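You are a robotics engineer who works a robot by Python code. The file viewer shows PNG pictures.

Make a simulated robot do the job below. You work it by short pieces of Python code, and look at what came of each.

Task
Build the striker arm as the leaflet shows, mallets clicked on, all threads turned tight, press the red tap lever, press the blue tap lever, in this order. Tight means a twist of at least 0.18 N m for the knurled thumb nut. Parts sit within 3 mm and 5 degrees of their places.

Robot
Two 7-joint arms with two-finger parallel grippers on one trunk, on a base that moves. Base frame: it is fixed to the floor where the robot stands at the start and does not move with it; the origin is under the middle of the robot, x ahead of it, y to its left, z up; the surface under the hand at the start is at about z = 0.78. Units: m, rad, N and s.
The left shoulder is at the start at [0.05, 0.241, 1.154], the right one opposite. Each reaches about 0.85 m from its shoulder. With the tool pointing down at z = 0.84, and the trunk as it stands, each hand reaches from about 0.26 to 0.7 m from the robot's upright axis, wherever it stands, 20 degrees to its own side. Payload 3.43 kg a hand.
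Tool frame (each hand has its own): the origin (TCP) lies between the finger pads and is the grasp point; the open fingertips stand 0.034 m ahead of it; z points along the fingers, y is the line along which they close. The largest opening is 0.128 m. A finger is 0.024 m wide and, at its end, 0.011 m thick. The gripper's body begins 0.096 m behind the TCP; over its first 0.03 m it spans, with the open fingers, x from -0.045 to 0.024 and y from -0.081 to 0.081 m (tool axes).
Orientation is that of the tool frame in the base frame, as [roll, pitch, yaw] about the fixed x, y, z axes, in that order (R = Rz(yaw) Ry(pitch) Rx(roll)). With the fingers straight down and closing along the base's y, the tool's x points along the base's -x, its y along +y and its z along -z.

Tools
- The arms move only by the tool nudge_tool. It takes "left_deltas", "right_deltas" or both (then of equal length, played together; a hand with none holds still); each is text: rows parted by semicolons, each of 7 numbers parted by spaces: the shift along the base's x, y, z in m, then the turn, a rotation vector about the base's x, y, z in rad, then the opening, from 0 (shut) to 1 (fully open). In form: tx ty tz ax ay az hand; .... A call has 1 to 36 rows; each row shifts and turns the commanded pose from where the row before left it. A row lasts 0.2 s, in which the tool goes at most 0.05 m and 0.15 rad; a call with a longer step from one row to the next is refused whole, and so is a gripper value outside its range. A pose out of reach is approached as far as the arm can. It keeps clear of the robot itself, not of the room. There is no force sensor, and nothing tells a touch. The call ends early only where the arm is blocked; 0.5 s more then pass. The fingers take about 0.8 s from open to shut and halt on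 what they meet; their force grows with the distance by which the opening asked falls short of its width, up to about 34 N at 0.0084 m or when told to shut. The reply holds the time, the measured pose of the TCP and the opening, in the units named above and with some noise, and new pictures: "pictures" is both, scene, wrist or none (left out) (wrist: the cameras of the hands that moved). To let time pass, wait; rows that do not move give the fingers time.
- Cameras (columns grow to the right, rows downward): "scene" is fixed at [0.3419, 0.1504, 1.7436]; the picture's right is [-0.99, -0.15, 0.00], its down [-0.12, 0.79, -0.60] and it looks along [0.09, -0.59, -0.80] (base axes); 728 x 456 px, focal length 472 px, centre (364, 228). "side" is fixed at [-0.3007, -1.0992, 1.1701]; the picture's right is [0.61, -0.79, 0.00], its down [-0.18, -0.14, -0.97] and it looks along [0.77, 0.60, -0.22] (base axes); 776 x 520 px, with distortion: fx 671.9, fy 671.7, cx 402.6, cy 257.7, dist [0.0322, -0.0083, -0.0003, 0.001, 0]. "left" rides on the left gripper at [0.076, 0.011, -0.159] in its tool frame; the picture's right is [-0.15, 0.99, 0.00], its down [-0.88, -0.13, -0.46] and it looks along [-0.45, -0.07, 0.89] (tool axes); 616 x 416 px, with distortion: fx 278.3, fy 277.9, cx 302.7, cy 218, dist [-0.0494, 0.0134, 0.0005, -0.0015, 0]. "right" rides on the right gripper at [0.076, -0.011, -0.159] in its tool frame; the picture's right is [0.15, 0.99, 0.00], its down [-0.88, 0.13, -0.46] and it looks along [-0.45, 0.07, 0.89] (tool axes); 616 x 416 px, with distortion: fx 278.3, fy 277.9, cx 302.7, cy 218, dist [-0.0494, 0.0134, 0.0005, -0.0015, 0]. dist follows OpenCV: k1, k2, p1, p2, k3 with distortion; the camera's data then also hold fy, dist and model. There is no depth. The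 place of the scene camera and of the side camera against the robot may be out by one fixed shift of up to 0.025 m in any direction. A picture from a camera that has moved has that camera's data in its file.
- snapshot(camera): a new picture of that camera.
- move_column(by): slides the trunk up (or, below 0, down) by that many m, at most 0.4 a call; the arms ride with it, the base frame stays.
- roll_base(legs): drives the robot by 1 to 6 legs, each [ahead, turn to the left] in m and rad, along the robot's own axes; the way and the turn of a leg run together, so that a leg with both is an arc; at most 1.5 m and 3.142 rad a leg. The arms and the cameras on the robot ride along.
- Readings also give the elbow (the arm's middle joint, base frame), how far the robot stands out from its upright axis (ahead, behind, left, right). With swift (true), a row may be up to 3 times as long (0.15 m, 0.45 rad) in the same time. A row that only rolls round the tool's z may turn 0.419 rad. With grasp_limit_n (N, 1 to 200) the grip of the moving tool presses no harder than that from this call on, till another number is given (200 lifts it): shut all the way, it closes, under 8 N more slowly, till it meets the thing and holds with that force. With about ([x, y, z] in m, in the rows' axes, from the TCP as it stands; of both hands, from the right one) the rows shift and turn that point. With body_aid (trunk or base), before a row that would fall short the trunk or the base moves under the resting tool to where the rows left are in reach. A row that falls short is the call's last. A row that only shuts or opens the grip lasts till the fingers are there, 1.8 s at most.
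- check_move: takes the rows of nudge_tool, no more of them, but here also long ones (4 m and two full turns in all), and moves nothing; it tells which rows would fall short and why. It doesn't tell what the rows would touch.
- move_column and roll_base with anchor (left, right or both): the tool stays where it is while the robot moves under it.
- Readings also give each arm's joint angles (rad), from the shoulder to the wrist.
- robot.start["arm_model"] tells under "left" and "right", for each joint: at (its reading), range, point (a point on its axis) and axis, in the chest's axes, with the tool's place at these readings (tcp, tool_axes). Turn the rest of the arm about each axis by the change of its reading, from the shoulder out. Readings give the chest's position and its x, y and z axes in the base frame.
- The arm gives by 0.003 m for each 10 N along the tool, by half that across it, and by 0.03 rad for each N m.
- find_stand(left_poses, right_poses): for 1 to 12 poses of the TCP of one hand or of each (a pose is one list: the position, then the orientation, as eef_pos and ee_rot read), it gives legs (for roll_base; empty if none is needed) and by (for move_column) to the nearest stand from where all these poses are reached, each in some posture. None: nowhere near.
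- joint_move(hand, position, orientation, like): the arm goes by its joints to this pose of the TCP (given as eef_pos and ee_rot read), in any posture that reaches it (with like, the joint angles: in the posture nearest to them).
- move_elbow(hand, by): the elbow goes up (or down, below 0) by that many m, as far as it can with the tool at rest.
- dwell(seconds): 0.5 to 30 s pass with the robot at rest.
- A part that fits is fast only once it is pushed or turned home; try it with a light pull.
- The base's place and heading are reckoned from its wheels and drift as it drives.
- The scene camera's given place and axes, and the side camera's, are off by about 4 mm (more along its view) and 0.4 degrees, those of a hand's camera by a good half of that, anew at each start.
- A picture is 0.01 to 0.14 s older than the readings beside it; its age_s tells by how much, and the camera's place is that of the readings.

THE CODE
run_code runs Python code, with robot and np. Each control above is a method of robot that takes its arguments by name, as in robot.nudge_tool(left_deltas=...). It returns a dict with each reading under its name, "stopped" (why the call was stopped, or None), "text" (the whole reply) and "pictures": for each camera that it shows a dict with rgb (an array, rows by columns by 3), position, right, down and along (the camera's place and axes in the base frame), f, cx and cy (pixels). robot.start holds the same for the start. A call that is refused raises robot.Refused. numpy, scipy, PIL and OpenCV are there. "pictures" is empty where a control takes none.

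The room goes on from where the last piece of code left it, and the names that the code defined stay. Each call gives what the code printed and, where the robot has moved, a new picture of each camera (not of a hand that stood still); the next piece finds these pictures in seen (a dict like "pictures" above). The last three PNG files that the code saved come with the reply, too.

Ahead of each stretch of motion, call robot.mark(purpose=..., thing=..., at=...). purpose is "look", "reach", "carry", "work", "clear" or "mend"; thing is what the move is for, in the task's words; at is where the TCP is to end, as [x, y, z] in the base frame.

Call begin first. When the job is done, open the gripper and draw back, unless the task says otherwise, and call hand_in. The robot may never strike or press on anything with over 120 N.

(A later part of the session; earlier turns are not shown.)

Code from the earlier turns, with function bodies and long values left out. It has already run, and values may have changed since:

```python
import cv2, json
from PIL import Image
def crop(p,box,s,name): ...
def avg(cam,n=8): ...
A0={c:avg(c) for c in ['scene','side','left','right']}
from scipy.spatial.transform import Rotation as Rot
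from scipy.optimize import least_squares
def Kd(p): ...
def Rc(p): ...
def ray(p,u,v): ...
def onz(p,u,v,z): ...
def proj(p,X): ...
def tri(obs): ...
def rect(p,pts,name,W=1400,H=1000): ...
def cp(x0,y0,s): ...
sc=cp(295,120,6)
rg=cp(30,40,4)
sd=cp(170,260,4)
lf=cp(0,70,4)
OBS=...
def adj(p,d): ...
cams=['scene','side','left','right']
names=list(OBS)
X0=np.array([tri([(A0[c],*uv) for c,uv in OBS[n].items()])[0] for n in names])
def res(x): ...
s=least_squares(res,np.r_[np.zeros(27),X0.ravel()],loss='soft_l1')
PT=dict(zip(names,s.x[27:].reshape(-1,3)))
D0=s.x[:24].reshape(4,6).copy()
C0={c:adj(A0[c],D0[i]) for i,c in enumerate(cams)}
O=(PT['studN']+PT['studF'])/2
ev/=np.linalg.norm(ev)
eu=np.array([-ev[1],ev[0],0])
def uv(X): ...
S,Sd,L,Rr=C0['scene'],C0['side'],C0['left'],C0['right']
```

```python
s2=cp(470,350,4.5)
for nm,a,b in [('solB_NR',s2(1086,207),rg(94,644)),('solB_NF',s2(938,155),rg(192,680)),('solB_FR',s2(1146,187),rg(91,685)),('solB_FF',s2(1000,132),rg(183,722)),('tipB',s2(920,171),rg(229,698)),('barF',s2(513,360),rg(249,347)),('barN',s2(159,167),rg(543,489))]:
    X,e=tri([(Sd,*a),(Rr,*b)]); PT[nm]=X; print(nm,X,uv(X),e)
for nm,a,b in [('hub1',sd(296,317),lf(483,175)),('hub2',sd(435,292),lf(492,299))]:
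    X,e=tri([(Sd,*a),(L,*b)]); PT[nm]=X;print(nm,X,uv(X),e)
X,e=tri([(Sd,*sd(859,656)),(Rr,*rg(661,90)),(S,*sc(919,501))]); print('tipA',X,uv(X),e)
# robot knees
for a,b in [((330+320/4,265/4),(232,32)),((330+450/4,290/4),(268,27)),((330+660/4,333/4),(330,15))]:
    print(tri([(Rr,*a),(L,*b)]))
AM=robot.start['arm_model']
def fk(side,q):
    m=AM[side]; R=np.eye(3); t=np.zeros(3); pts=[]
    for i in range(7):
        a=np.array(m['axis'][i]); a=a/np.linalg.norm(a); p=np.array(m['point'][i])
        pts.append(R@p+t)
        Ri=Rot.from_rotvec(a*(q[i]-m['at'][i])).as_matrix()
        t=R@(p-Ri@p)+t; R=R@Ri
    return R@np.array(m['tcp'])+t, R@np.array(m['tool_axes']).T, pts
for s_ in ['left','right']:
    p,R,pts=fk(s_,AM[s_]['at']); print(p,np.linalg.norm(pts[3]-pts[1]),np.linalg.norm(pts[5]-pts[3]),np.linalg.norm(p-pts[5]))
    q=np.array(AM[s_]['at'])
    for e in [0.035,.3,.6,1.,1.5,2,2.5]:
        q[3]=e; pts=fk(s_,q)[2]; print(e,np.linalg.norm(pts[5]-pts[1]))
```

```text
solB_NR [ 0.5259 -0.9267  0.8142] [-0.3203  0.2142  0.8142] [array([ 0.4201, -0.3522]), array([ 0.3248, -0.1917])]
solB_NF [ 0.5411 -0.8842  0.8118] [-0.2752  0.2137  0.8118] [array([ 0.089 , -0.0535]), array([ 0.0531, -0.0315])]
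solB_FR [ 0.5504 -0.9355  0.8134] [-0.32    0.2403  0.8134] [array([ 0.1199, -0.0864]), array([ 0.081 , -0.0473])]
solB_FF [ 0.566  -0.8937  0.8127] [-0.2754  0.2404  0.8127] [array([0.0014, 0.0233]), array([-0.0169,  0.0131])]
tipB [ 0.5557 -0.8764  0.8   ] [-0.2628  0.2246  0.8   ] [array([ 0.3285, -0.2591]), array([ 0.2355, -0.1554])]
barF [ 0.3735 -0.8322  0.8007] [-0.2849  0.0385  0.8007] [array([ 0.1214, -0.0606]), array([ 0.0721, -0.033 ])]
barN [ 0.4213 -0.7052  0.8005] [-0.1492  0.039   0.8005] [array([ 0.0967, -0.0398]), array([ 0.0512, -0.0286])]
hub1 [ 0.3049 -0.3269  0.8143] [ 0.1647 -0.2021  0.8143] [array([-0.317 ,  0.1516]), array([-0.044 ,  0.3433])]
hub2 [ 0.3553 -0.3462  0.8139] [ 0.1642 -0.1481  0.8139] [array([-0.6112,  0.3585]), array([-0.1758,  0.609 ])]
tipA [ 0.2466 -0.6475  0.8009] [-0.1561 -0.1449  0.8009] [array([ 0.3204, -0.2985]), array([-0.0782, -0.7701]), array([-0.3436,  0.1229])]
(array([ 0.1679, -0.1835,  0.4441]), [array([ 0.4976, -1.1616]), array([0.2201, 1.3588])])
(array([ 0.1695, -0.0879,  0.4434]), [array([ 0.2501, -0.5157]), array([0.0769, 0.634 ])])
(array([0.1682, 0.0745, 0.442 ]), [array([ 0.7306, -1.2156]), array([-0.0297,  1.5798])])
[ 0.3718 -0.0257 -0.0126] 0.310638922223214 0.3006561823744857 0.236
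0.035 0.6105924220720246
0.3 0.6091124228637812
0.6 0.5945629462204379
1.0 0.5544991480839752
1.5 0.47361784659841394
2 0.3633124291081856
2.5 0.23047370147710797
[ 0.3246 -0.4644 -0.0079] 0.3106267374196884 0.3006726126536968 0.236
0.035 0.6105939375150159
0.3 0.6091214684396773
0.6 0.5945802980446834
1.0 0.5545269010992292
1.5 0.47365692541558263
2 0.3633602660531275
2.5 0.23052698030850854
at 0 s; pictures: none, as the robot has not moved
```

```python
def Rdown(phi): # phi: heading (deg) of the tool's x (camera side)
    a=np.radians(phi); x=np.array([np.cos(a),np.sin(a),0]); z=np.array([0,0,-1.]); return np.array([x,np.cross(z,x),z]).T
def pose(p,phi): return list(map(float,p))+list(map(float,Rot.from_matrix(Rdown(phi)).as_euler('xyz')))
G={'solA':([.273,-.624,.83],221.6),'pkF':([.469,-.5637,.885],69.6),'solB':([.546,-.91,.83],249.6),'pkN':([.405,-.54,.885],249.6),
'bar':([.397,-.769,.827],249.6),'barP':([.437,-.552,.905],159.6),'nutA':([.273,-.4935,.822],180),'stN':([.373,-.528,.92],180),'nutB':([.489,-.896,.822],249),'stF':([.5,-.575,.92],180),
'hub1':([.305,-.327,.832],249.6),'hub2':([.355,-.346,.832],249.6),'pegB':([.49,-.505,.89],249.6),'padB':([.55,-.475,.88],160)}
print(robot.find_stand(right_poses=[pose(*G[k]) for k in list(G)[:10]])['text'])
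print(robot.find_stand(right_poses=[pose(*G[k]) for k in list(G)[:10]],left_poses=[pose(*G[k]) for k in list(G)[10:]])['text'])
print(robot.find_stand(right_poses=[pose(*G[k]) for k in ['solA','solB','nutA','stF','hub1','hub2','pegB','padB']])['text'])
def dists(x,y,h,zc=1.154):
    c,s_=np.cos(h),np.sin(h); out={}
    for k,(p,phi) in G.items():
        w=np.array(p)+[0,0,.236]
        out[k]=[round(float(np.linalg.norm(w-np.array([x+c*.05-s_*yy,y+s_*.05+c*yy,zc]))),3) for yy in (-.241,.241)]
    return out
for st in [(-.02,-.45,0),(-.04,-.48,0),(-.03,-.5,.1),(-.03,-.47,.15),(0,-.5,-.15)]:
    print(st,uv([st[0],st[1],0]),dists(*st))
```

```text
legs: [[0.0, 1.429], [-0.5303, 0.0], [0.0, -1.168]]
by: 0.0
legs: None
by: None
legs: [[0.0, -1.571], [0.45, 0.0], [0.0, 1.571]]
by: 0.0
(-0.02, -0.45, 0) [-0.064  -0.4636  0.    ] {'solA': [0.267, 0.489], 'pkF': [0.458, 0.565], 'solB': [0.567, 0.875], 'pkN': [0.406, 0.501], 'bar': [0.386, 0.676], 'barP': [0.43, 0.532], 'nutA': [0.328, 0.386], 'stN': [0.38, 0.468], 'nutB': [0.512, 0.832], 'stF': [0.484, 0.596], 'hub1': [0.464, 0.311], 'hub2': [0.482, 0.363], 'pegB': [0.497, 0.548], 'padB': [0.564, 0.585]}
(-0.04, -0.48, 0) [-0.0991 -0.4719  0.    ] {'solA': [0.294, 0.474], 'pkF': [0.486, 0.563], 'solB': [0.575, 0.863], 'pkN': [0.436, 0.498], 'bar': [0.4, 0.663], 'barP': [0.459, 0.53], 'nutA': [0.361, 0.378], 'stN': [0.411, 0.464], 'nutB': [0.519, 0.819], 'stF': [0.511, 0.594], 'hub1': [0.5, 0.32], 'hub2': [0.517, 0.371], 'pegB': [0.527, 0.549], 'padB': [0.595, 0.591]}
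(-0.03, -0.5, 0.1) [-0.1144 -0.4556  0.    ] {'solA': [0.269, 0.47], 'pkF': [0.46, 0.566], 'solB': [0.539, 0.86], 'pkN': [0.412, 0.5], 'bar': [0.366, 0.658], 'barP': [0.434, 0.532], 'nutA': [0.346, 0.378], 'stN': [0.389, 0.466], 'nutB': [0.483, 0.814], 'stF': [0.483, 0.597], 'hub1': [0.492, 0.329], 'hub2': [0.505, 0.38], 'pegB': [0.503, 0.555], 'padB': [0.57, 0.598]}
(-0.03, -0.47, 0.15) [-0.0862 -0.466   0.    ] {'solA': [0.247, 0.501], 'pkF': [0.437, 0.593], 'solB': [0.54, 0.891], 'pkN': [0.386, 0.528], 'bar': [0.36, 0.69], 'barP': [0.41, 0.56], 'nutA': [0.315, 0.407], 'stN': [0.362, 0.494], 'nutB': [0.485, 0.846], 'stF': [0.462, 0.624], 'hub1': [0.458, 0.348], 'hub2': [0.472, 0.4], 'pegB': [0.477, 0.58], 'padB': [0.545, 0.621]}
(0, -0.5, -0.15) [-0.1039 -0.4274  0.    ] {'solA': [0.3, 0.411], 'pkF': [0.492, 0.485], 'solB': [0.564, 0.794], 'pkN': [0.444, 0.42], 'bar': [0.395, 0.596], 'barP': [0.466, 0.451], 'nutA': [0.374, 0.308], 'stN': [0.42, 0.387], 'nutB': [0.508, 0.752], 'stF': [0.516, 0.515], 'hub1': [0.517, 0.243], 'hub2': [0.533, 0.293], 'pegB': [0.535, 0.469], 'padB': [0.602, 0.51]}
at 0 s; pictures: scene, side
```

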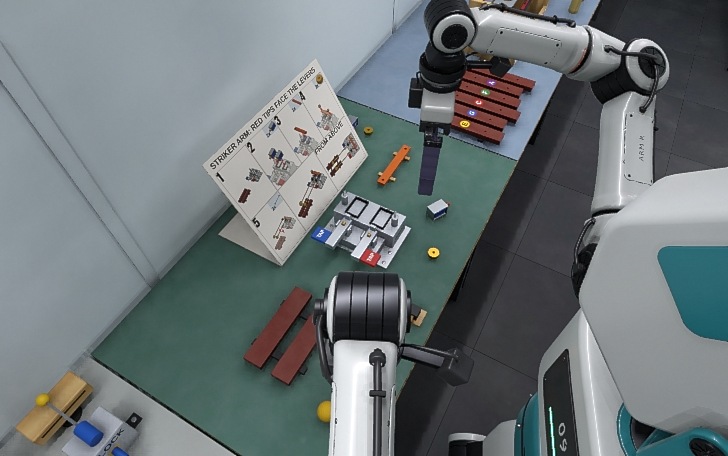

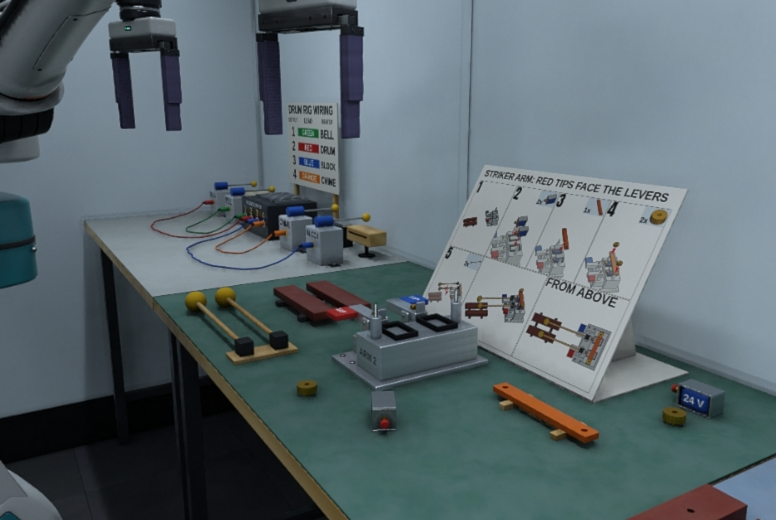

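```python
from scipy.optimize import fsolve
x0,y0,h0=robot.start['robot x, y, heading']
tx,ty,th=-.02,-.47,.02; rr=.11
def f(z):
    h,d=z; c=np.array([tx-rr*np.sin(th),ty+rr*np.cos(th)])
    return np.array([x0+d*np.cos(h),y0+d*np.sin(h)])-(c+rr*np.array([np.sin(h),-np.cos(h)]))
h,d=fsolve(f,[-1.9,.35]); legs=[[0,float(h-h0)],[float(d),0],[float(rr*(th-h)),float(th-h)]]; print(legs)
robot.mark(purpose='reach',thing='striker arm parts (drive to the stand)',at=[0.31,-0.93,1.145])
r=robot.roll_base(legs=legs); print(r['text'])
```

```text
[[0, -1.938944885265842], [0.341369939671145, 0], [0.21581393737924262, 1.9619448852658419]]
time_s: 11.3
left_eef_pos: [0.353, -0.5269, 1.1402]
left_ee_rot: [-3.14, -0.001, 3.07]
left_finger_gap: 0.1279
left_joint angles: [2.053, 0.129, -1.417, 1.499, 2.046, -1.799, 1.464]
left_elbow: [0.3225, -0.238, 1.2969]
right_eef_pos: [0.2734, -0.9608, 1.1467]
right_ee_rot: [-3.141, 0.0, 3.07]
right_finger_gap: 0.128
right_joint angles: [0.19, 2.019, 0.183, 1.754, 2.094, -1.84, 0.253]
right_elbow: [-0.0131, -0.9911, 1.2912]
trunk travel left (down, up): [-0.325, 0.076]
robot x, y, heading: [-0.0174, -0.4753, -0.071]
stands out: [0.417, 0.28, 0.32, 0.586]
chest position: [-0.0165, -0.4744, 1.1536]
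chest axes: [[0.9974, -0.072, -0.0002], [0.072, 0.9974, -0.0002], [0.0002, 0.0002, 1.0]]
cut short: leg 3
at 11 s; pictures: scene, right, left, side
```

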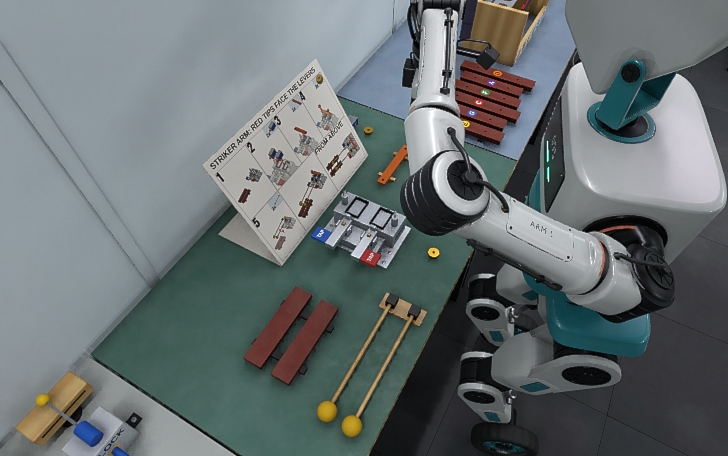

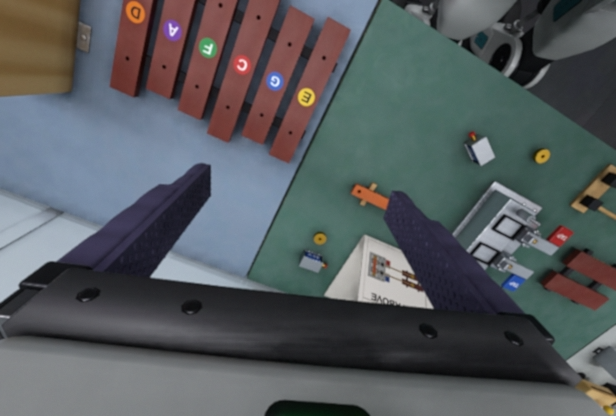

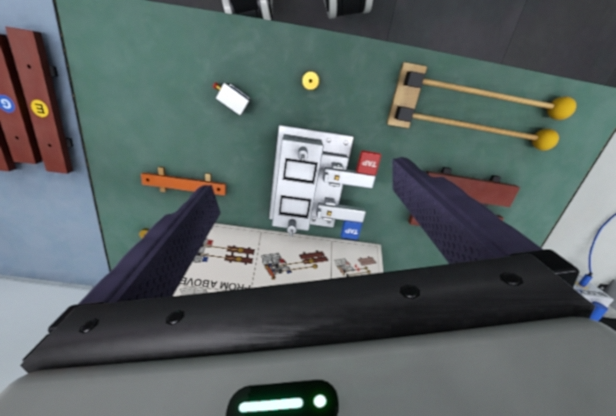

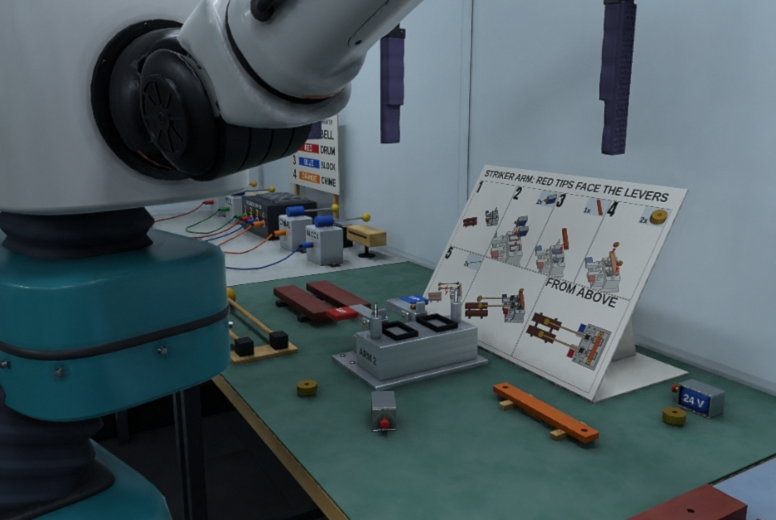

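```python
print({k:v for k,v in r.items() if k not in('pictures','text')})
A1={c:avg(c) for c in ['scene','side','left','right']}
crop(A1['scene'],(400,200,680,456),4,'a.png')
crop(A1['right'],(360,0,616,130),4,'b.png')
d=np.abs(A1['side']['rgb'].astype(int)-A0['side']['rgb'].astype(int)).sum(2)
Image.fromarray(np.clip(d*3,0,255).astype(np.uint8)).save('c.png')
print(dists(-.0174,-.4753,-.071))
```

```text
{'stopped': None, 'time_s': 11.3, 'left_eef_pos': [0.353, -0.5269, 1.1402], 'left_ee_rot': [-3.14, -0.001, 3.07], 'left_finger_gap': 0.1279, 'left_joint angles': [2.053, 0.129, -1.417, 1.499, 2.046, -1.799, 1.464], 'left_elbow': [0.3225, -0.238, 1.2969], 'right_eef_pos': [0.2734, -0.9608, 1.1467], 'right_ee_rot': [-3.141, 0.0, 3.07], 'right_finger_gap': 0.128, 'right_joint angles': [0.19, 2.019, 0.183, 1.754, 2.094, -1.84, 0.253], 'right_elbow': [-0.0131, -0.9911, 1.2912], 'trunk travel left (down, up)': [-0.325, 0.076], 'robot x, y, heading': [-0.0174, -0.4753, -0.071], 'stands out': [0.417, 0.28, 0.32, 0.586], 'chest position': [-0.0165, -0.4744, 1.1536], 'chest axes': [[0.9974, -0.072, -0.0002], [0.072, 0.9974, -0.0002], [0.0002, 0.0002, 1.0]], 'cut short': 'leg 3'}
{'solA': [0.288, 0.454], 'pkF': [0.481, 0.532], 'solB': [0.571, 0.84], 'pkN': [0.43, 0.467], 'bar': [0.395, 0.641], 'barP': [0.454, 0.499], 'nutA': [0.356, 0.352], 'stN': [0.406, 0.434], 'nutB': [0.515, 0.797], 'stF': [0.506, 0.562], 'hub1': [0.495, 0.284], 'hub2': [0.512, 0.335], 'pegB': [0.521, 0.516], 'padB': [0.589, 0.555]}
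at 11 s; pictures: a.png, b.png, c.png
```

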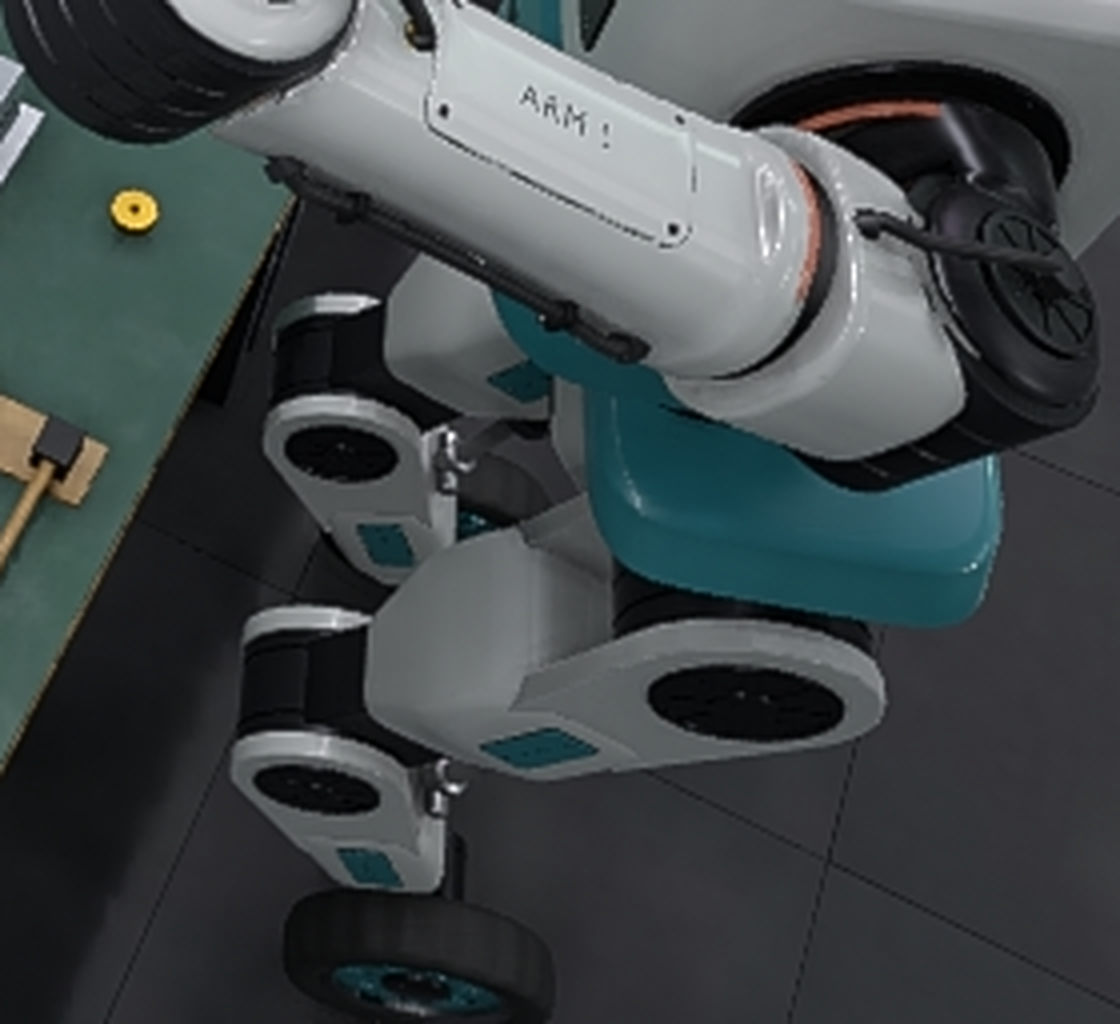

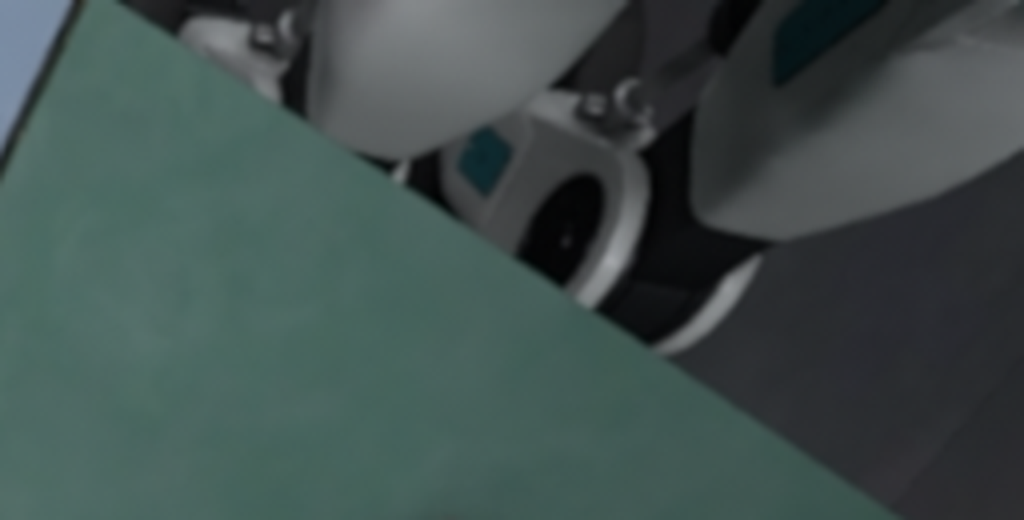

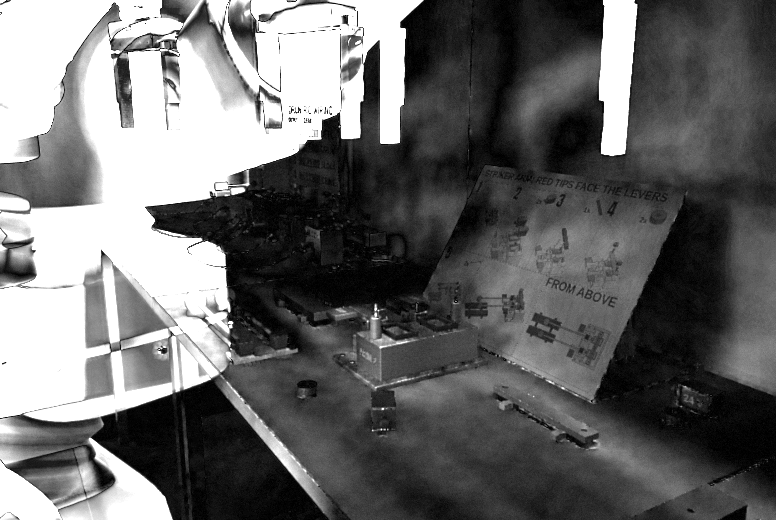

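```python
from PIL import ImageDraw
def view(p,box,s,name,pts=None,lines=None,gamma=1,grid=0):
    a=p['rgb']
    if gamma!=1: a=(255*(a/255.)**gamma).astype(np.uint8)
    x0,y0,x1,y1=[int(round(b)) for b in box]
    im=Image.fromarray(a).crop((x0,y0,x1,y1)); im=im.resize((int(im.width*s),int(im.height*s)),Image.BICUBIC)
    d=ImageDraw.Draw(im); T=lambda q:((q[0]-x0+.5)*s-.5,(q[1]-y0+.5)*s-.5)
    if pts is not None:
        for q in proj(p,pts):
            x,y=T(q); d.line([x-5,y,x+5,y],fill=(255,0,255)); d.line([x,y-5,x,y+5],fill=(255,0,255))
    for l in (lines or []):
        d.line([T(q) for q in proj(p,l)],fill=(0,255,0))
    if name: im.save(name)
    return im
allp=np.array(list(PT.values()))
view(A1['left'],(200,55,430,250),6,'a.png',allp)
view(A1['right'],(440,115,616,300),6,'b.png',allp)
view(A1['right'],(285,170,400,285),8,'c.png',allp)
```

```text
at 11 s; pictures: a.png, b.png, c.png
```

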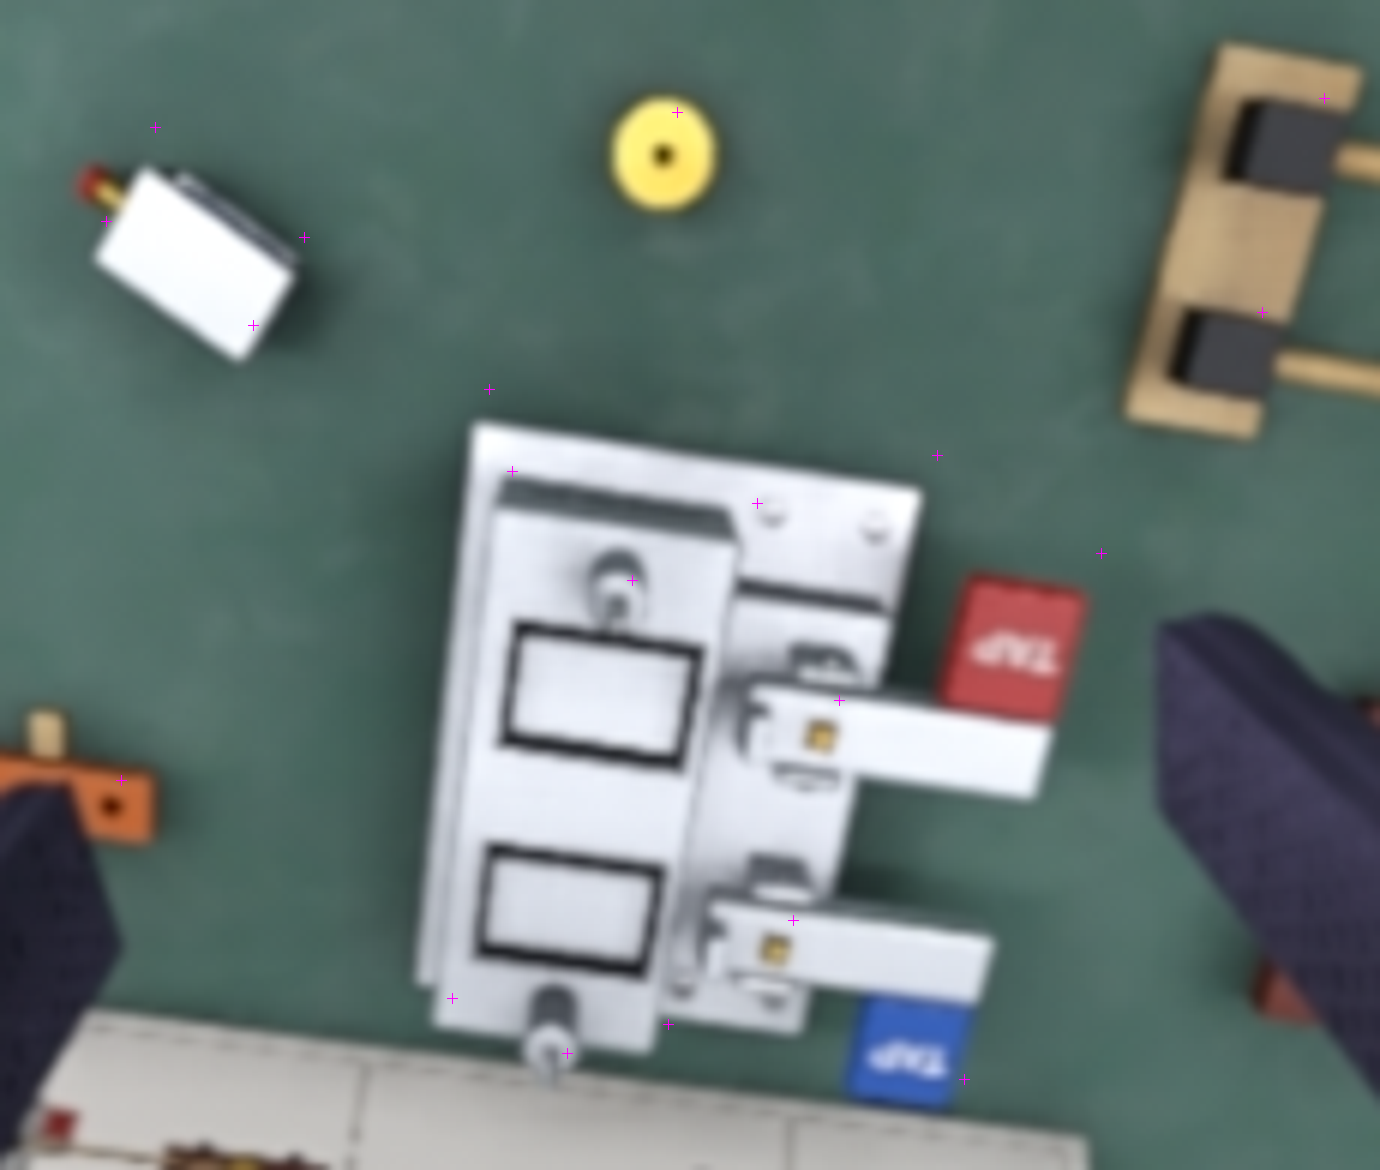

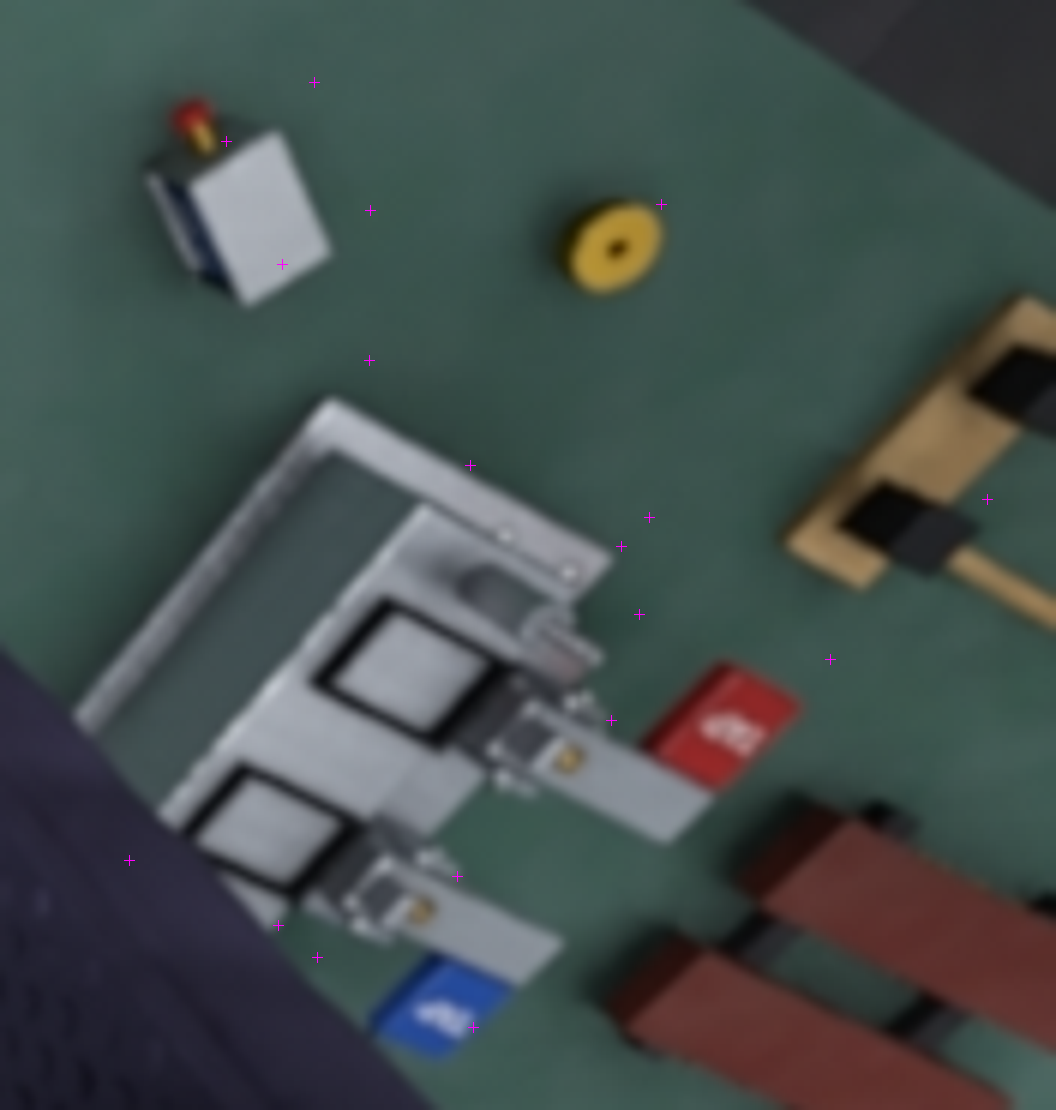

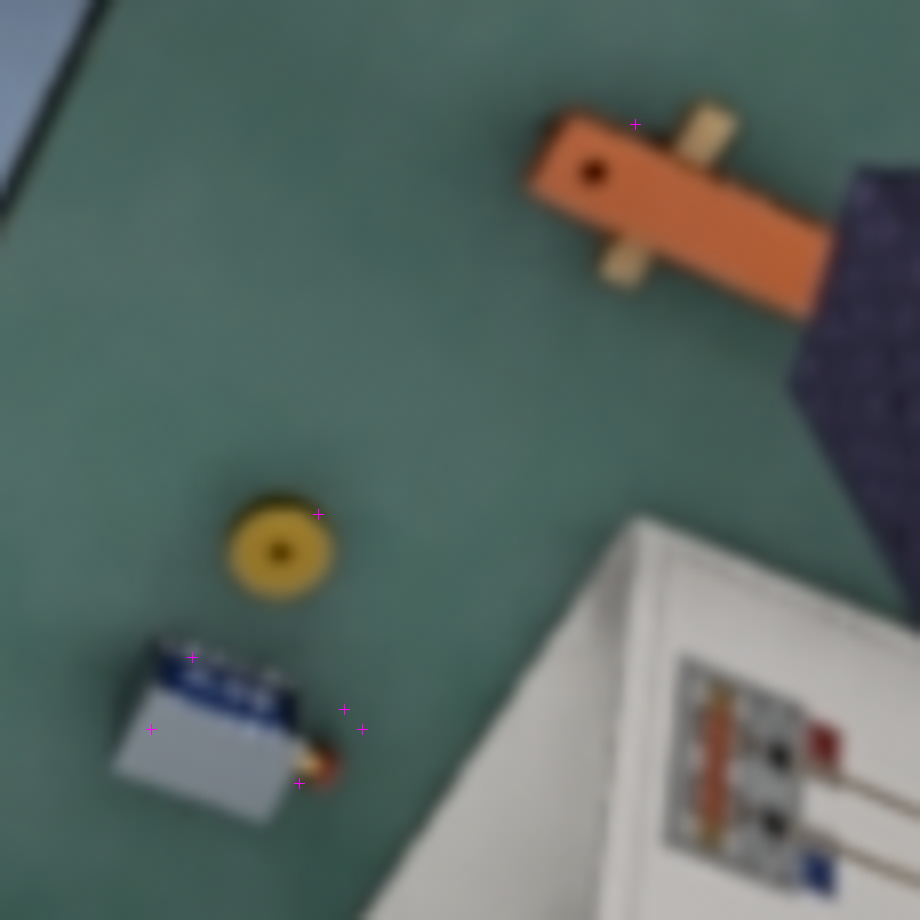

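```python
l1=cp(200,55,6); r1=cp(440,115,6); r2=cp(285,170,8)
OB={n:{c+'0':uv_ for c,uv_ in d.items()} for n,d in OBS.items()}
def add(n,**k): OB.setdefault(n,{}).update(k)
add('nutA',left1=l1(663,155),right1=r1(617,248)); add('nutB',right1=r2(281,552))
add('barN',left1=l1(111,806)); add('barF',right1=r2(594,172),side0=s2(513,360)); add('barN',side0=s2(159,167))
add('plNB',left1=l1(473,421),right1=r1(331,397)); add('plNF',left1=l1(922,490),right1=r1(615,557))
add('bkNB',left1=l1(496,507),right1=r1(424,505)); add('bkNF',left1=l1(737,543)); add('bkFB',left1=l1(433,1025)); add('bkFF',left1=l1(653,1055))
add('pegR',left1=l1(820,736),right1=r1(570,760)); add('pegB',left1=l1(776,950),right1=r1(421,912))
add('solA1',left1=l1(241,363),right1=r1(246,308)); add('solA2',left1=l1(93,258),right1=r1(188,181)); add('solA3',left1=l1(146,165),right1=r1(278,129)); add('solA4',left1=l1(297,272),right1=r1(334,254))
add('studN',left1=l1(617,612)); add('redO',left1=l1(1088,598),right1=r1(803,709)); add('bluO',left1=l1(951,1110),right1=r1(437,1061))
add('solB_NR',side0=s2(1086,207),right0=rg(94,644),right1=r2(153,684)); add('solB_NF',side0=s2(938,155),right0=rg(192,680),right1=r2(305,740))
add('solB_FR',side0=s2(1146,187),right0=rg(91,685),right1=r2(110,771)); add('solB_FF',side0=s2(1000,132),right0=rg(183,722),right1=r2(266,826))
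add('hub1',side0=sd(296,317),left0=lf(483,175),left1=l1(1296,150)); add('hub2',side0=sd(435,292),left0=lf(492,299),left1=l1(1235,357),right1=r1(934,539))
def adjc(p,d):  # correction in the camera's own axes
    R=Rc(p).T; U,_,Vt=np.linalg.svd(R); R=U@Vt
    q=dict(p); q['position']=np.array(p['position'])+R@d[:3]; R2=R@Rot.from_rotvec(d[3:6]).as_matrix()
    q['right'],q['down'],q['along']=R2.T; return q
def drift(p,d):
    R=Rot.from_rotvec([0,0,d[2]]).as_matrix(); q=dict(p); c=np.array([.43,-.55,0])
    q['position']=R@(np.array(p['position'])-c)+c+[d[0],d[1],0]
    for k in ['right','down','along']: q[k]=R@np.array(p[k])
    return q
names=list(OB)
def cams_of(x):
    D=x[:24].reshape(4,6); sh=x[24:27]; dr=x[27:30]; C={}
    for i,c in enumerate(cams):
        p=adjc(A0[c],D[i])
        if i<2: p['position']=p['position']+sh
        C[c+'0']=drift(p,dr)
        if i>=2: C[c+'1']=adjc(A1[c],D[i])
    return C
def res(x):
    C=cams_of(x); X=x[30:].reshape(-1,3); r=[]; D=x[:24].reshape(4,6)
    for c in C:
        idx=[i for i,n in enumerate(names) if c in OB[n]]
        r+=list(((proj(C[c],X[idx])-np.array([OB[names[i]][c] for i in idx]))/.4).ravel())
    for i in range(4):
        s=1 if i<2 else .6
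        r+=list(D[i,:3]/(.003*s))+list(D[i,3:]/(.005*s))
    r+=list(x[24:27]/.015)
    return np.array(r)
s=least_squares(res,np.r_[np.zeros(30),np.array([PT[n] for n in names]).ravel()],loss='soft_l1',x_scale='jac')
print(s.x[:24].reshape(4,6),s.x[24:30],np.abs(s.fun).max(),np.sqrt((s.fun**2).mean()))
PT=dict(zip(names,s.x[30:].reshape(-1,3))); CC=cams_of(s.x); HE={'left':s.x[12:18].copy(),'right':s.x[18:24].copy()}
O=(PT['studN']+PT['studF'])/2; O[2]=0
ev=PT['bkFB']-PT['bkNB']+PT['bkFF']-PT['bkNF']+PT['studF']-PT['studN']; ev[2]=0; ev/=np.linalg.norm(ev)
eu=np.array([-ev[1],ev[0],0]); print(O,np.degrees(np.arctan2(ev[1],ev[0])))
for n in names: print(n,PT[n],uv(PT[n]))
view(A1['side'],(570,0,670,170),6,'a.png',gamma=.6)
view(A1['side'],(330,280,490,400),8,'b.png',gamma=.8)
```

```text
[[ 0.0005  0.0017 -0.0004  0.0009  0.0049  0.0015]
 [ 0.0016 -0.0002 -0.0002 -0.0041 -0.0013 -0.0059]
 [-0.0006  0.0016 -0.0002 -0.003  -0.0037 -0.0009]
 [ 0.0008 -0.0012  0.0002  0.003  -0.0012 -0.0009]] [ 0.0015  0.0033 -0.009   0.012  -0.0085 -0.0083] 3.444460428568874 0.7948845844402348
[ 0.4475 -0.5613  0.    ] -20.76670445378906
nutA [ 0.2845 -0.5026  0.7992] [-0.0029 -0.1731  0.7992]
nutB [ 0.4963 -0.9058  0.8012] [-0.3049  0.1678  0.8012]
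barN [ 0.4311 -0.7148  0.8019] [-0.1494  0.0392  0.8019]
barF [ 0.3823 -0.8412  0.8026] [-0.2848  0.0383  0.8026]
plNB [ 0.3432 -0.5714  0.7918] [-0.0464 -0.0939  0.7918]
plNF [ 0.3915 -0.4456  0.7901] [ 0.0883 -0.0934  0.7901]
bkNB [ 0.3597 -0.5656  0.8423] [-0.0352 -0.0805  0.8423]
bkNF [ 0.3833 -0.5031  0.8411] [ 0.0317 -0.0807  0.8411]
bkFB [ 0.5105 -0.6241  0.8424] [-0.0364  0.0812  0.8424]
bkFF [ 0.5348 -0.5598  0.8431] [0.0323 0.0811 0.8431]
pegR [ 0.4381 -0.491   0.8556] [ 0.0624 -0.0336  0.8556]
pegB [ 0.5017 -0.5151  0.855 ] [0.0624 0.0344 0.855 ]
head1 [ 0.4145 -0.0851  0.8028] [ 0.4335 -0.1997  0.8028]
head2 [ 0.4655 -0.1044  0.8026] [ 0.4336 -0.1452  0.8026]
solA1 [ 0.31   -0.6277  0.8145] [-0.1109 -0.105   0.8145]
solA2 [ 0.2749 -0.6583  0.8143] [-0.1519 -0.127   0.8143]
solA3 [ 0.2567 -0.6373  0.8144] [-0.1387 -0.1515  0.8144]
solA4 [ 0.2913 -0.6064  0.815 ] [-0.0975 -0.13    0.815 ]
studN [ 0.3837 -0.5374  0.8913] [-0.0003 -0.0681  0.8913]
studF [ 0.5112 -0.5852  0.8913] [0.0003 0.0681 0.8913]
redO [ 0.417  -0.4118  0.847 ] [ 0.1289 -0.0815  0.847 ]
bluO [ 0.5722 -0.472   0.8476] [0.1277 0.085  0.8476]
solB_NR [ 0.5318 -0.9363  0.8171] [-0.3208  0.2118  0.8171]
solB_NF [ 0.5481 -0.8942  0.8145] [-0.2756  0.2121  0.8145]
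solB_FR [ 0.5578 -0.9453  0.8163] [-0.32    0.2394  0.8163]
solB_FF [ 0.5738 -0.9035  0.8155] [-0.2753  0.2394  0.8155]
hub1 [ 0.318  -0.337   0.8133] [ 0.1638 -0.2006  0.8133]
hub2 [ 0.3682 -0.3568  0.8121] [ 0.1631 -0.1466  0.8121]
at 11 s; pictures: a.png, b.png
```

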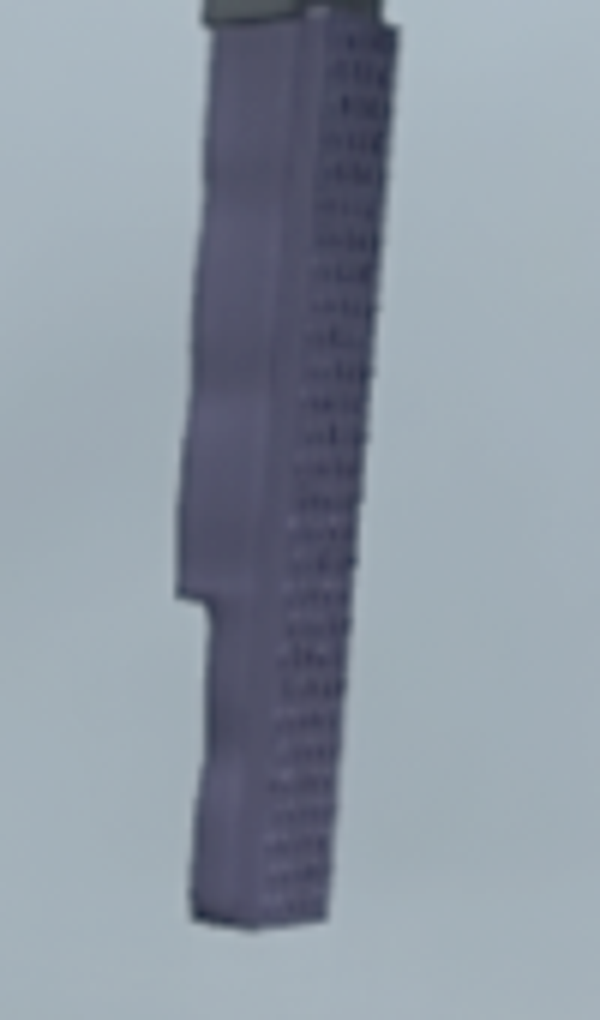

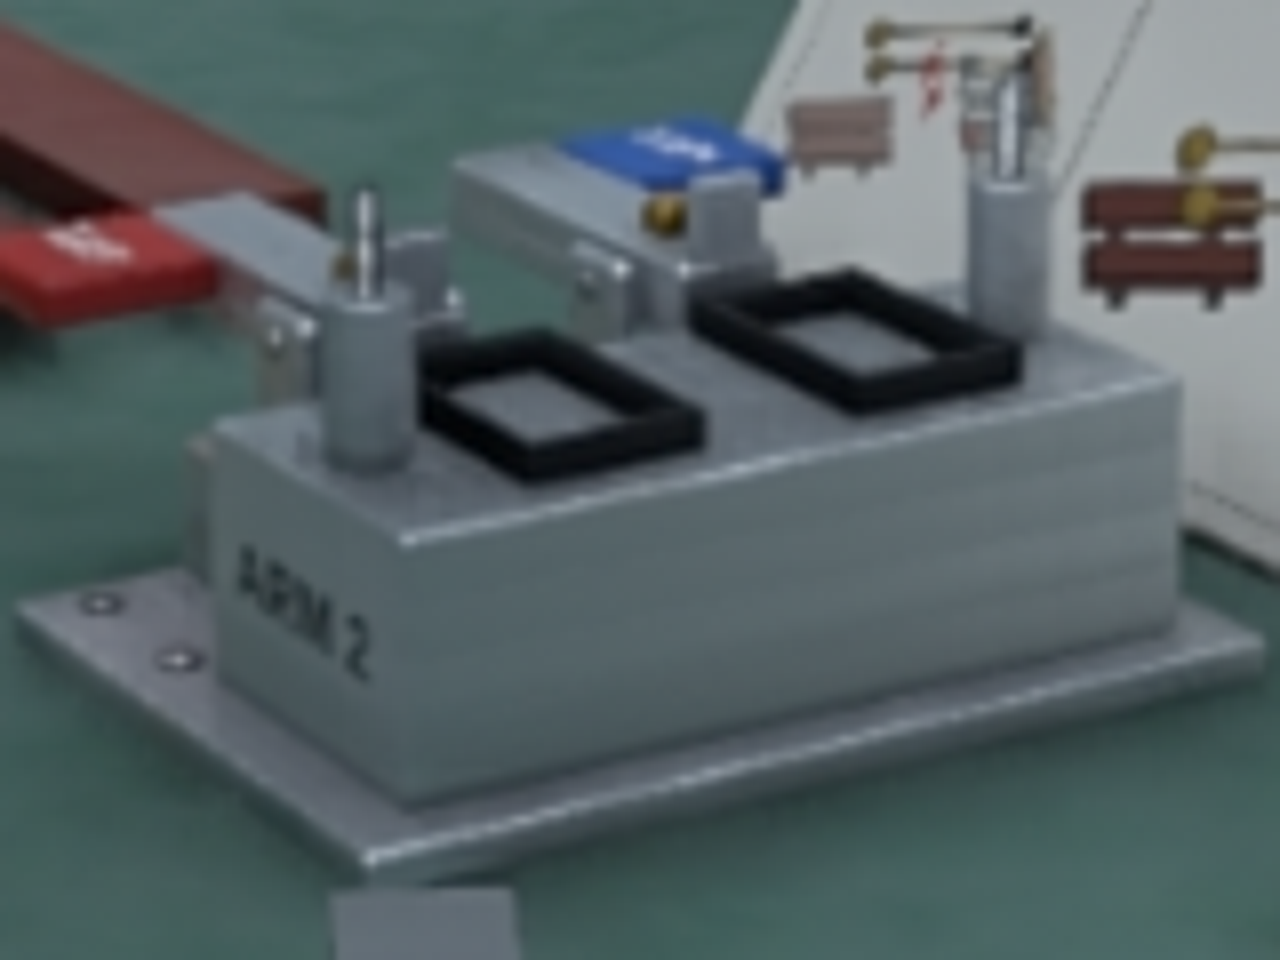

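```python
from scipy.spatial.transform import Slerp
from scipy.interpolate import PchipInterpolator
LAST=r
def meas(h,rd=None):
    rd=rd or LAST; return np.array(rd[h+'_eef_pos'],float),Rot.from_euler('xyz',rd[h+'_ee_rot']).as_matrix()
def phi_of(R): return np.degrees(np.arctan2(R[1,0],R[0,0]))%360
CMD={h:dict(p=meas(h)[0],R=meas(h)[1],g=1.0,phi=phi_of(meas(h)[1])) for h in ['left','right']}
def W(u,v,z): return O+u*eu+v*ev+np.array([0,0,z])
def plan(h,wps,vmax=.04,wmax=.14,n=None,ease=True,start=None):
    """wps: list of (pos, phi_deg unwrapped, gap_m); smooth path through them; returns list of (p,phi,g)"""
    c=start or CMD[h]
    K=np.array([np.r_[c['p'],np.radians(c['phi']),c['g']]]+[np.r_[p,np.radians(f),g/.128] for p,f,g in wps])
    seg=np.maximum(np.maximum(np.linalg.norm(np.diff(K[:,:3],axis=0),axis=1)/vmax,np.abs(np.diff(K[:,3]))/wmax),.3)
    t=np.r_[0,np.cumsum(seg)]; F=PchipInterpolator(t,K) if len(K)>2 else (lambda s:K[0]+np.outer(s/t[-1],K[1]-K[0]))
    ss=np.linspace(0,t[-1],600); Q=F(ss)
    c_=np.r_[0,np.cumsum(np.maximum(np.maximum(np.linalg.norm(np.diff(Q[:,:3],axis=0),axis=1)/vmax,np.abs(np.diff(Q[:,3]))/wmax),1e-7))]
    N=n or max(1,int(np.ceil(c_[-1]+(1.6 if ease and c_[-1]>1 else 0))))
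    w=np.ones(N)
    if ease and N>=5: w[0]=w[-1]=.4; w[1]=w[-2]=.8
    elif ease and N>=3: w[0]=w[-1]=.5
    cs=np.cumsum(w)/w.sum()*c_[-1]
    Q=F(np.interp(cs,c_,ss)); Q[-1]=K[-1]
    return [(q[:3],np.degrees(q[3]),float(np.clip(q[4],0,1))) for q in Q]
TILT={'left':np.eye(3),'right':np.eye(3)}
def rows(h,path):
    p,R=CMD[h]['p'],CMD[h]['R']; out=[]
    for it in path:
        q,f,g=it[:3]; R2=it[3] if len(it)>3 else TILT[h]@Rdown(f)
        out.append(' '.join('%.6f'%x for x in np.r_[q-p,Rot.from_matrix(R2@R.T).as_rotvec(),g])); p,R=q,R2
    return '; '.join(out),dict(p=np.array(p),R=R,g=g,phi=f)
def status(h='right'):
    p,R=meas(h); c=CMD[h]
    print('t',LAST['time_s'],h,'pos',p,'uv',uv(p),'err mm',np.round((p-c['p'])*1e3,1),'rot err',np.round(Rot.from_matrix(R@c['R'].T).as_rotvec(),4),'gap',LAST[h+'_finger_gap'],'q',LAST[h+'_joint angles'],'chest',LAST['chest position'])
def run(check=False,pictures='none',**kw):
    global LAST
    paths={h:kw.pop(h) for h in ['left','right'] if h in kw}
    N=max(len(p) for p in paths.values()); a={}; new={}
    for h,p in paths.items():
        p=p+[p[-1]]*(N-len(p)); a[h+'_deltas'],new[h]=rows(h,p)
    if check: print(N,'rows:',robot.check_move(**a)['text']); return
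    LAST=robot.nudge_tool(**a,pictures=pictures,**kw); CMD.update(new)
    extra={k:v for k,v in LAST.items() if not(k.startswith('left_') or k.startswith('right_') or k in('text','pictures','time_s','trunk travel left (down, up)','robot x, y, heading','stands out','chest position','chest axes')) and v is not None}
    if extra: print('!!',extra)
    for h in paths: status(h)
    return LAST
cA=np.mean([PT['solA%d'%i] for i in (1,2,3,4)],0); dA=PT['solA1']+PT['solA4']-PT['solA2']-PT['solA3']; dA[2]=0; print(np.linalg.norm(dA)/2); dA/=np.linalg.norm(dA)
phA=np.degrees(np.arctan2(dA[1],dA[0]))+360; print(cA,phA)
hov=cA+dA*.022; hov[2]=.905
pr=plan('right',[(np.array([.31,-.72,1.0]),330,.09),(hov,phA,.06)]); pl=plan('left',[(np.array([.26,-.10,1.14]),CMD['left']['phi'],.128)])
run(check=True,right=pr,left=pl)
```

```text
0.04646215448689769
[ 0.2832 -0.6324  0.8145] 401.35228828310085
30 rows: left hand would fall short: row 11, 12, 13 (row 11: joint 1, 6 at its end (1 is at the shoulder); short by 0.005 m and 0.0 rad; another posture of the arm reaches the last pose; with body_aid the robot looks for a place from which the rows are in reach)
at 11 s; pictures: scene, side
```

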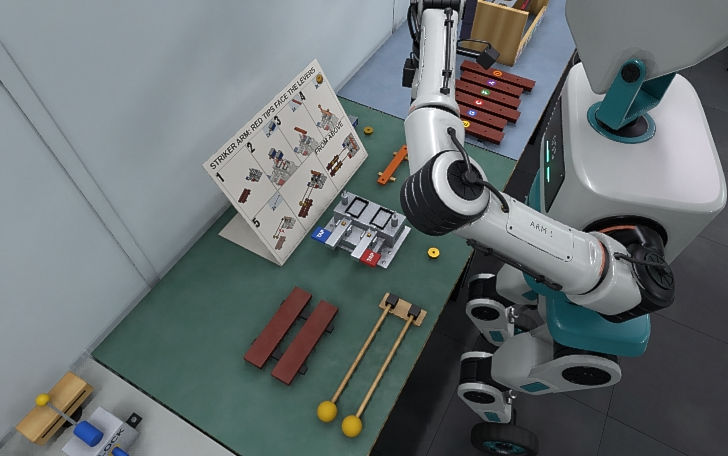

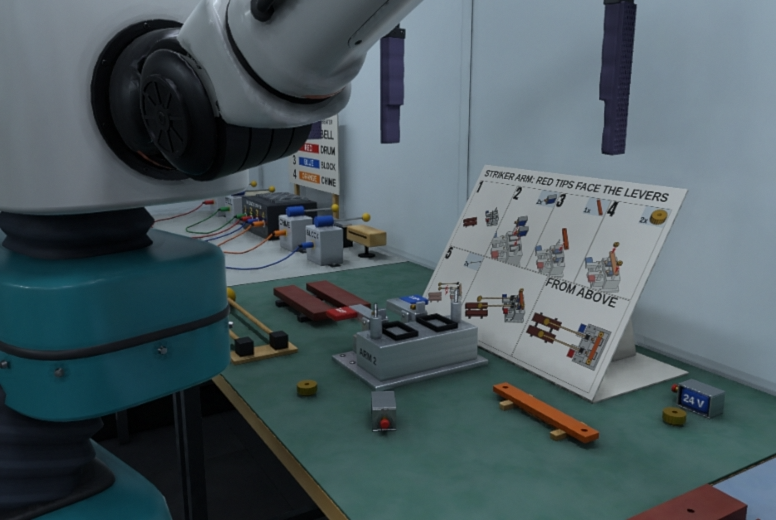

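```python
for tgt in [(.29,-.10,1.0),(.28,-.06,.98),(.30,-.12,1.03),(.26,-.02,1.0)]:
    pl=plan('left',[(np.array(tgt),CMD['left']['phi'],.128)]); print(tgt); run(check=True,left=pl)
```

```text
(0.29, -0.1, 1.0)
13 rows: every row is in reach
(0.28, -0.06, 0.98)
15 rows: every row is in reach
(0.3, -0.12, 1.03)
13 rows: every row is in reach
(0.26, -0.02, 1.0)
15 rows: every row is in reach
at 11 s; pictures: scene, side
```

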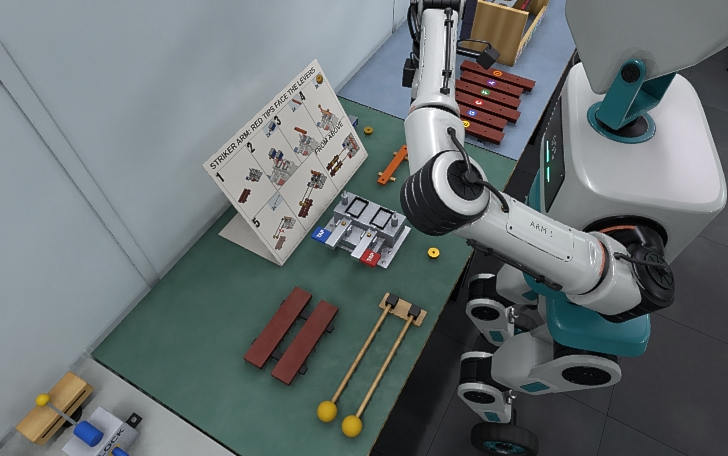

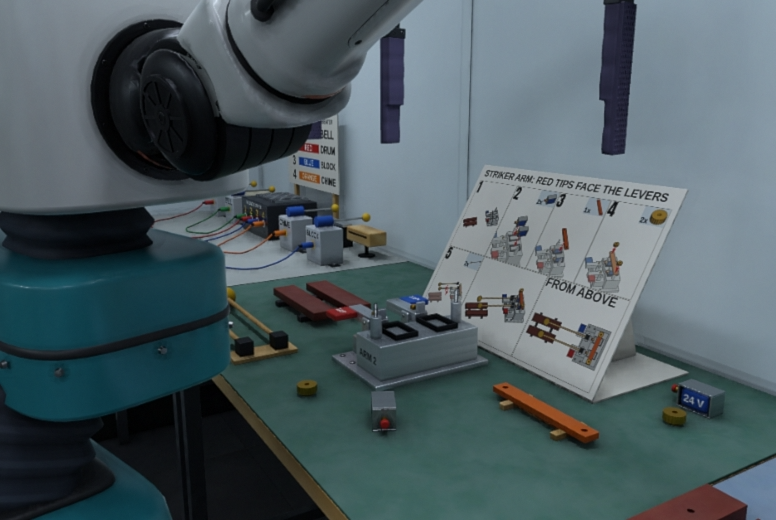

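```python
pl=plan('left',[(np.array((.28,-.06,.98)),CMD['left']['phi'],.128)])
PHU=phi_of(np.array([-eu,ev,[0,0,1]]).T); print(PHU)
g=hov.copy(); g[2]=.83
run(check=True,right=[pr[9],pr[19],pr[-1],(g,phA,.3),(hov+[0,0,.04],phA,.2),(W(-.06,-.07,.95),325,.2),(W(-.022,-.034,.93),PHU,.2),(W(-.022,-.034,.885),PHU,.2),(W(-.022,-.034,.95),PHU,.2),(W(-.32,.226,.9),PHU,.2),(W(-.32,.226,.83),PHU,.2)])
robot.mark(purpose='reach',thing='solenoid',at=list(map(float,g)))
run(right=pr,left=pl)
```

```text
249.23329554621094
11 rows: right hand would fall short: row 3, 4, 5, 6, 7, 8, 9, 10, 11 (row 3: the arm would meet the other arm; short by 0.01 m and 0.087 rad; another posture of the arm reaches the last pose; with body_aid the robot looks for a place from which the rows are in reach)
!! {"left joints allow a turn about the tool's z of": [3.316, -2.443], "right joints allow a turn about the tool's z of": [5.411, -0.524]}
t 18.1 left pos [ 0.2794 -0.0593  0.9815] uv [ 0.4098 -0.3351  0.9815] err mm [-0.6  0.7  1.5] rot err [-0.0005  0.001   0.    ] gap 0.1279 q [1.77, 1.806, -1.497, 2.255, 1.705, -1.806, 0.463] chest [-0.0175, -0.4738, 1.1529]
t 18.1 right pos [ 0.2986 -0.6181  0.9051] uv [-0.1059 -0.1191  0.9051] err mm [-1.2 -0.2  0.1] rot err [-0.0027 -0.0024 -0.0007] gap 0.065 q [-1.136, 2.566, 1.075, 2.243, 1.714, -1.162, -2.388] chest [-0.0175, -0.4738, 1.1529]
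at 18 s; pictures: scene, right, left, side
```

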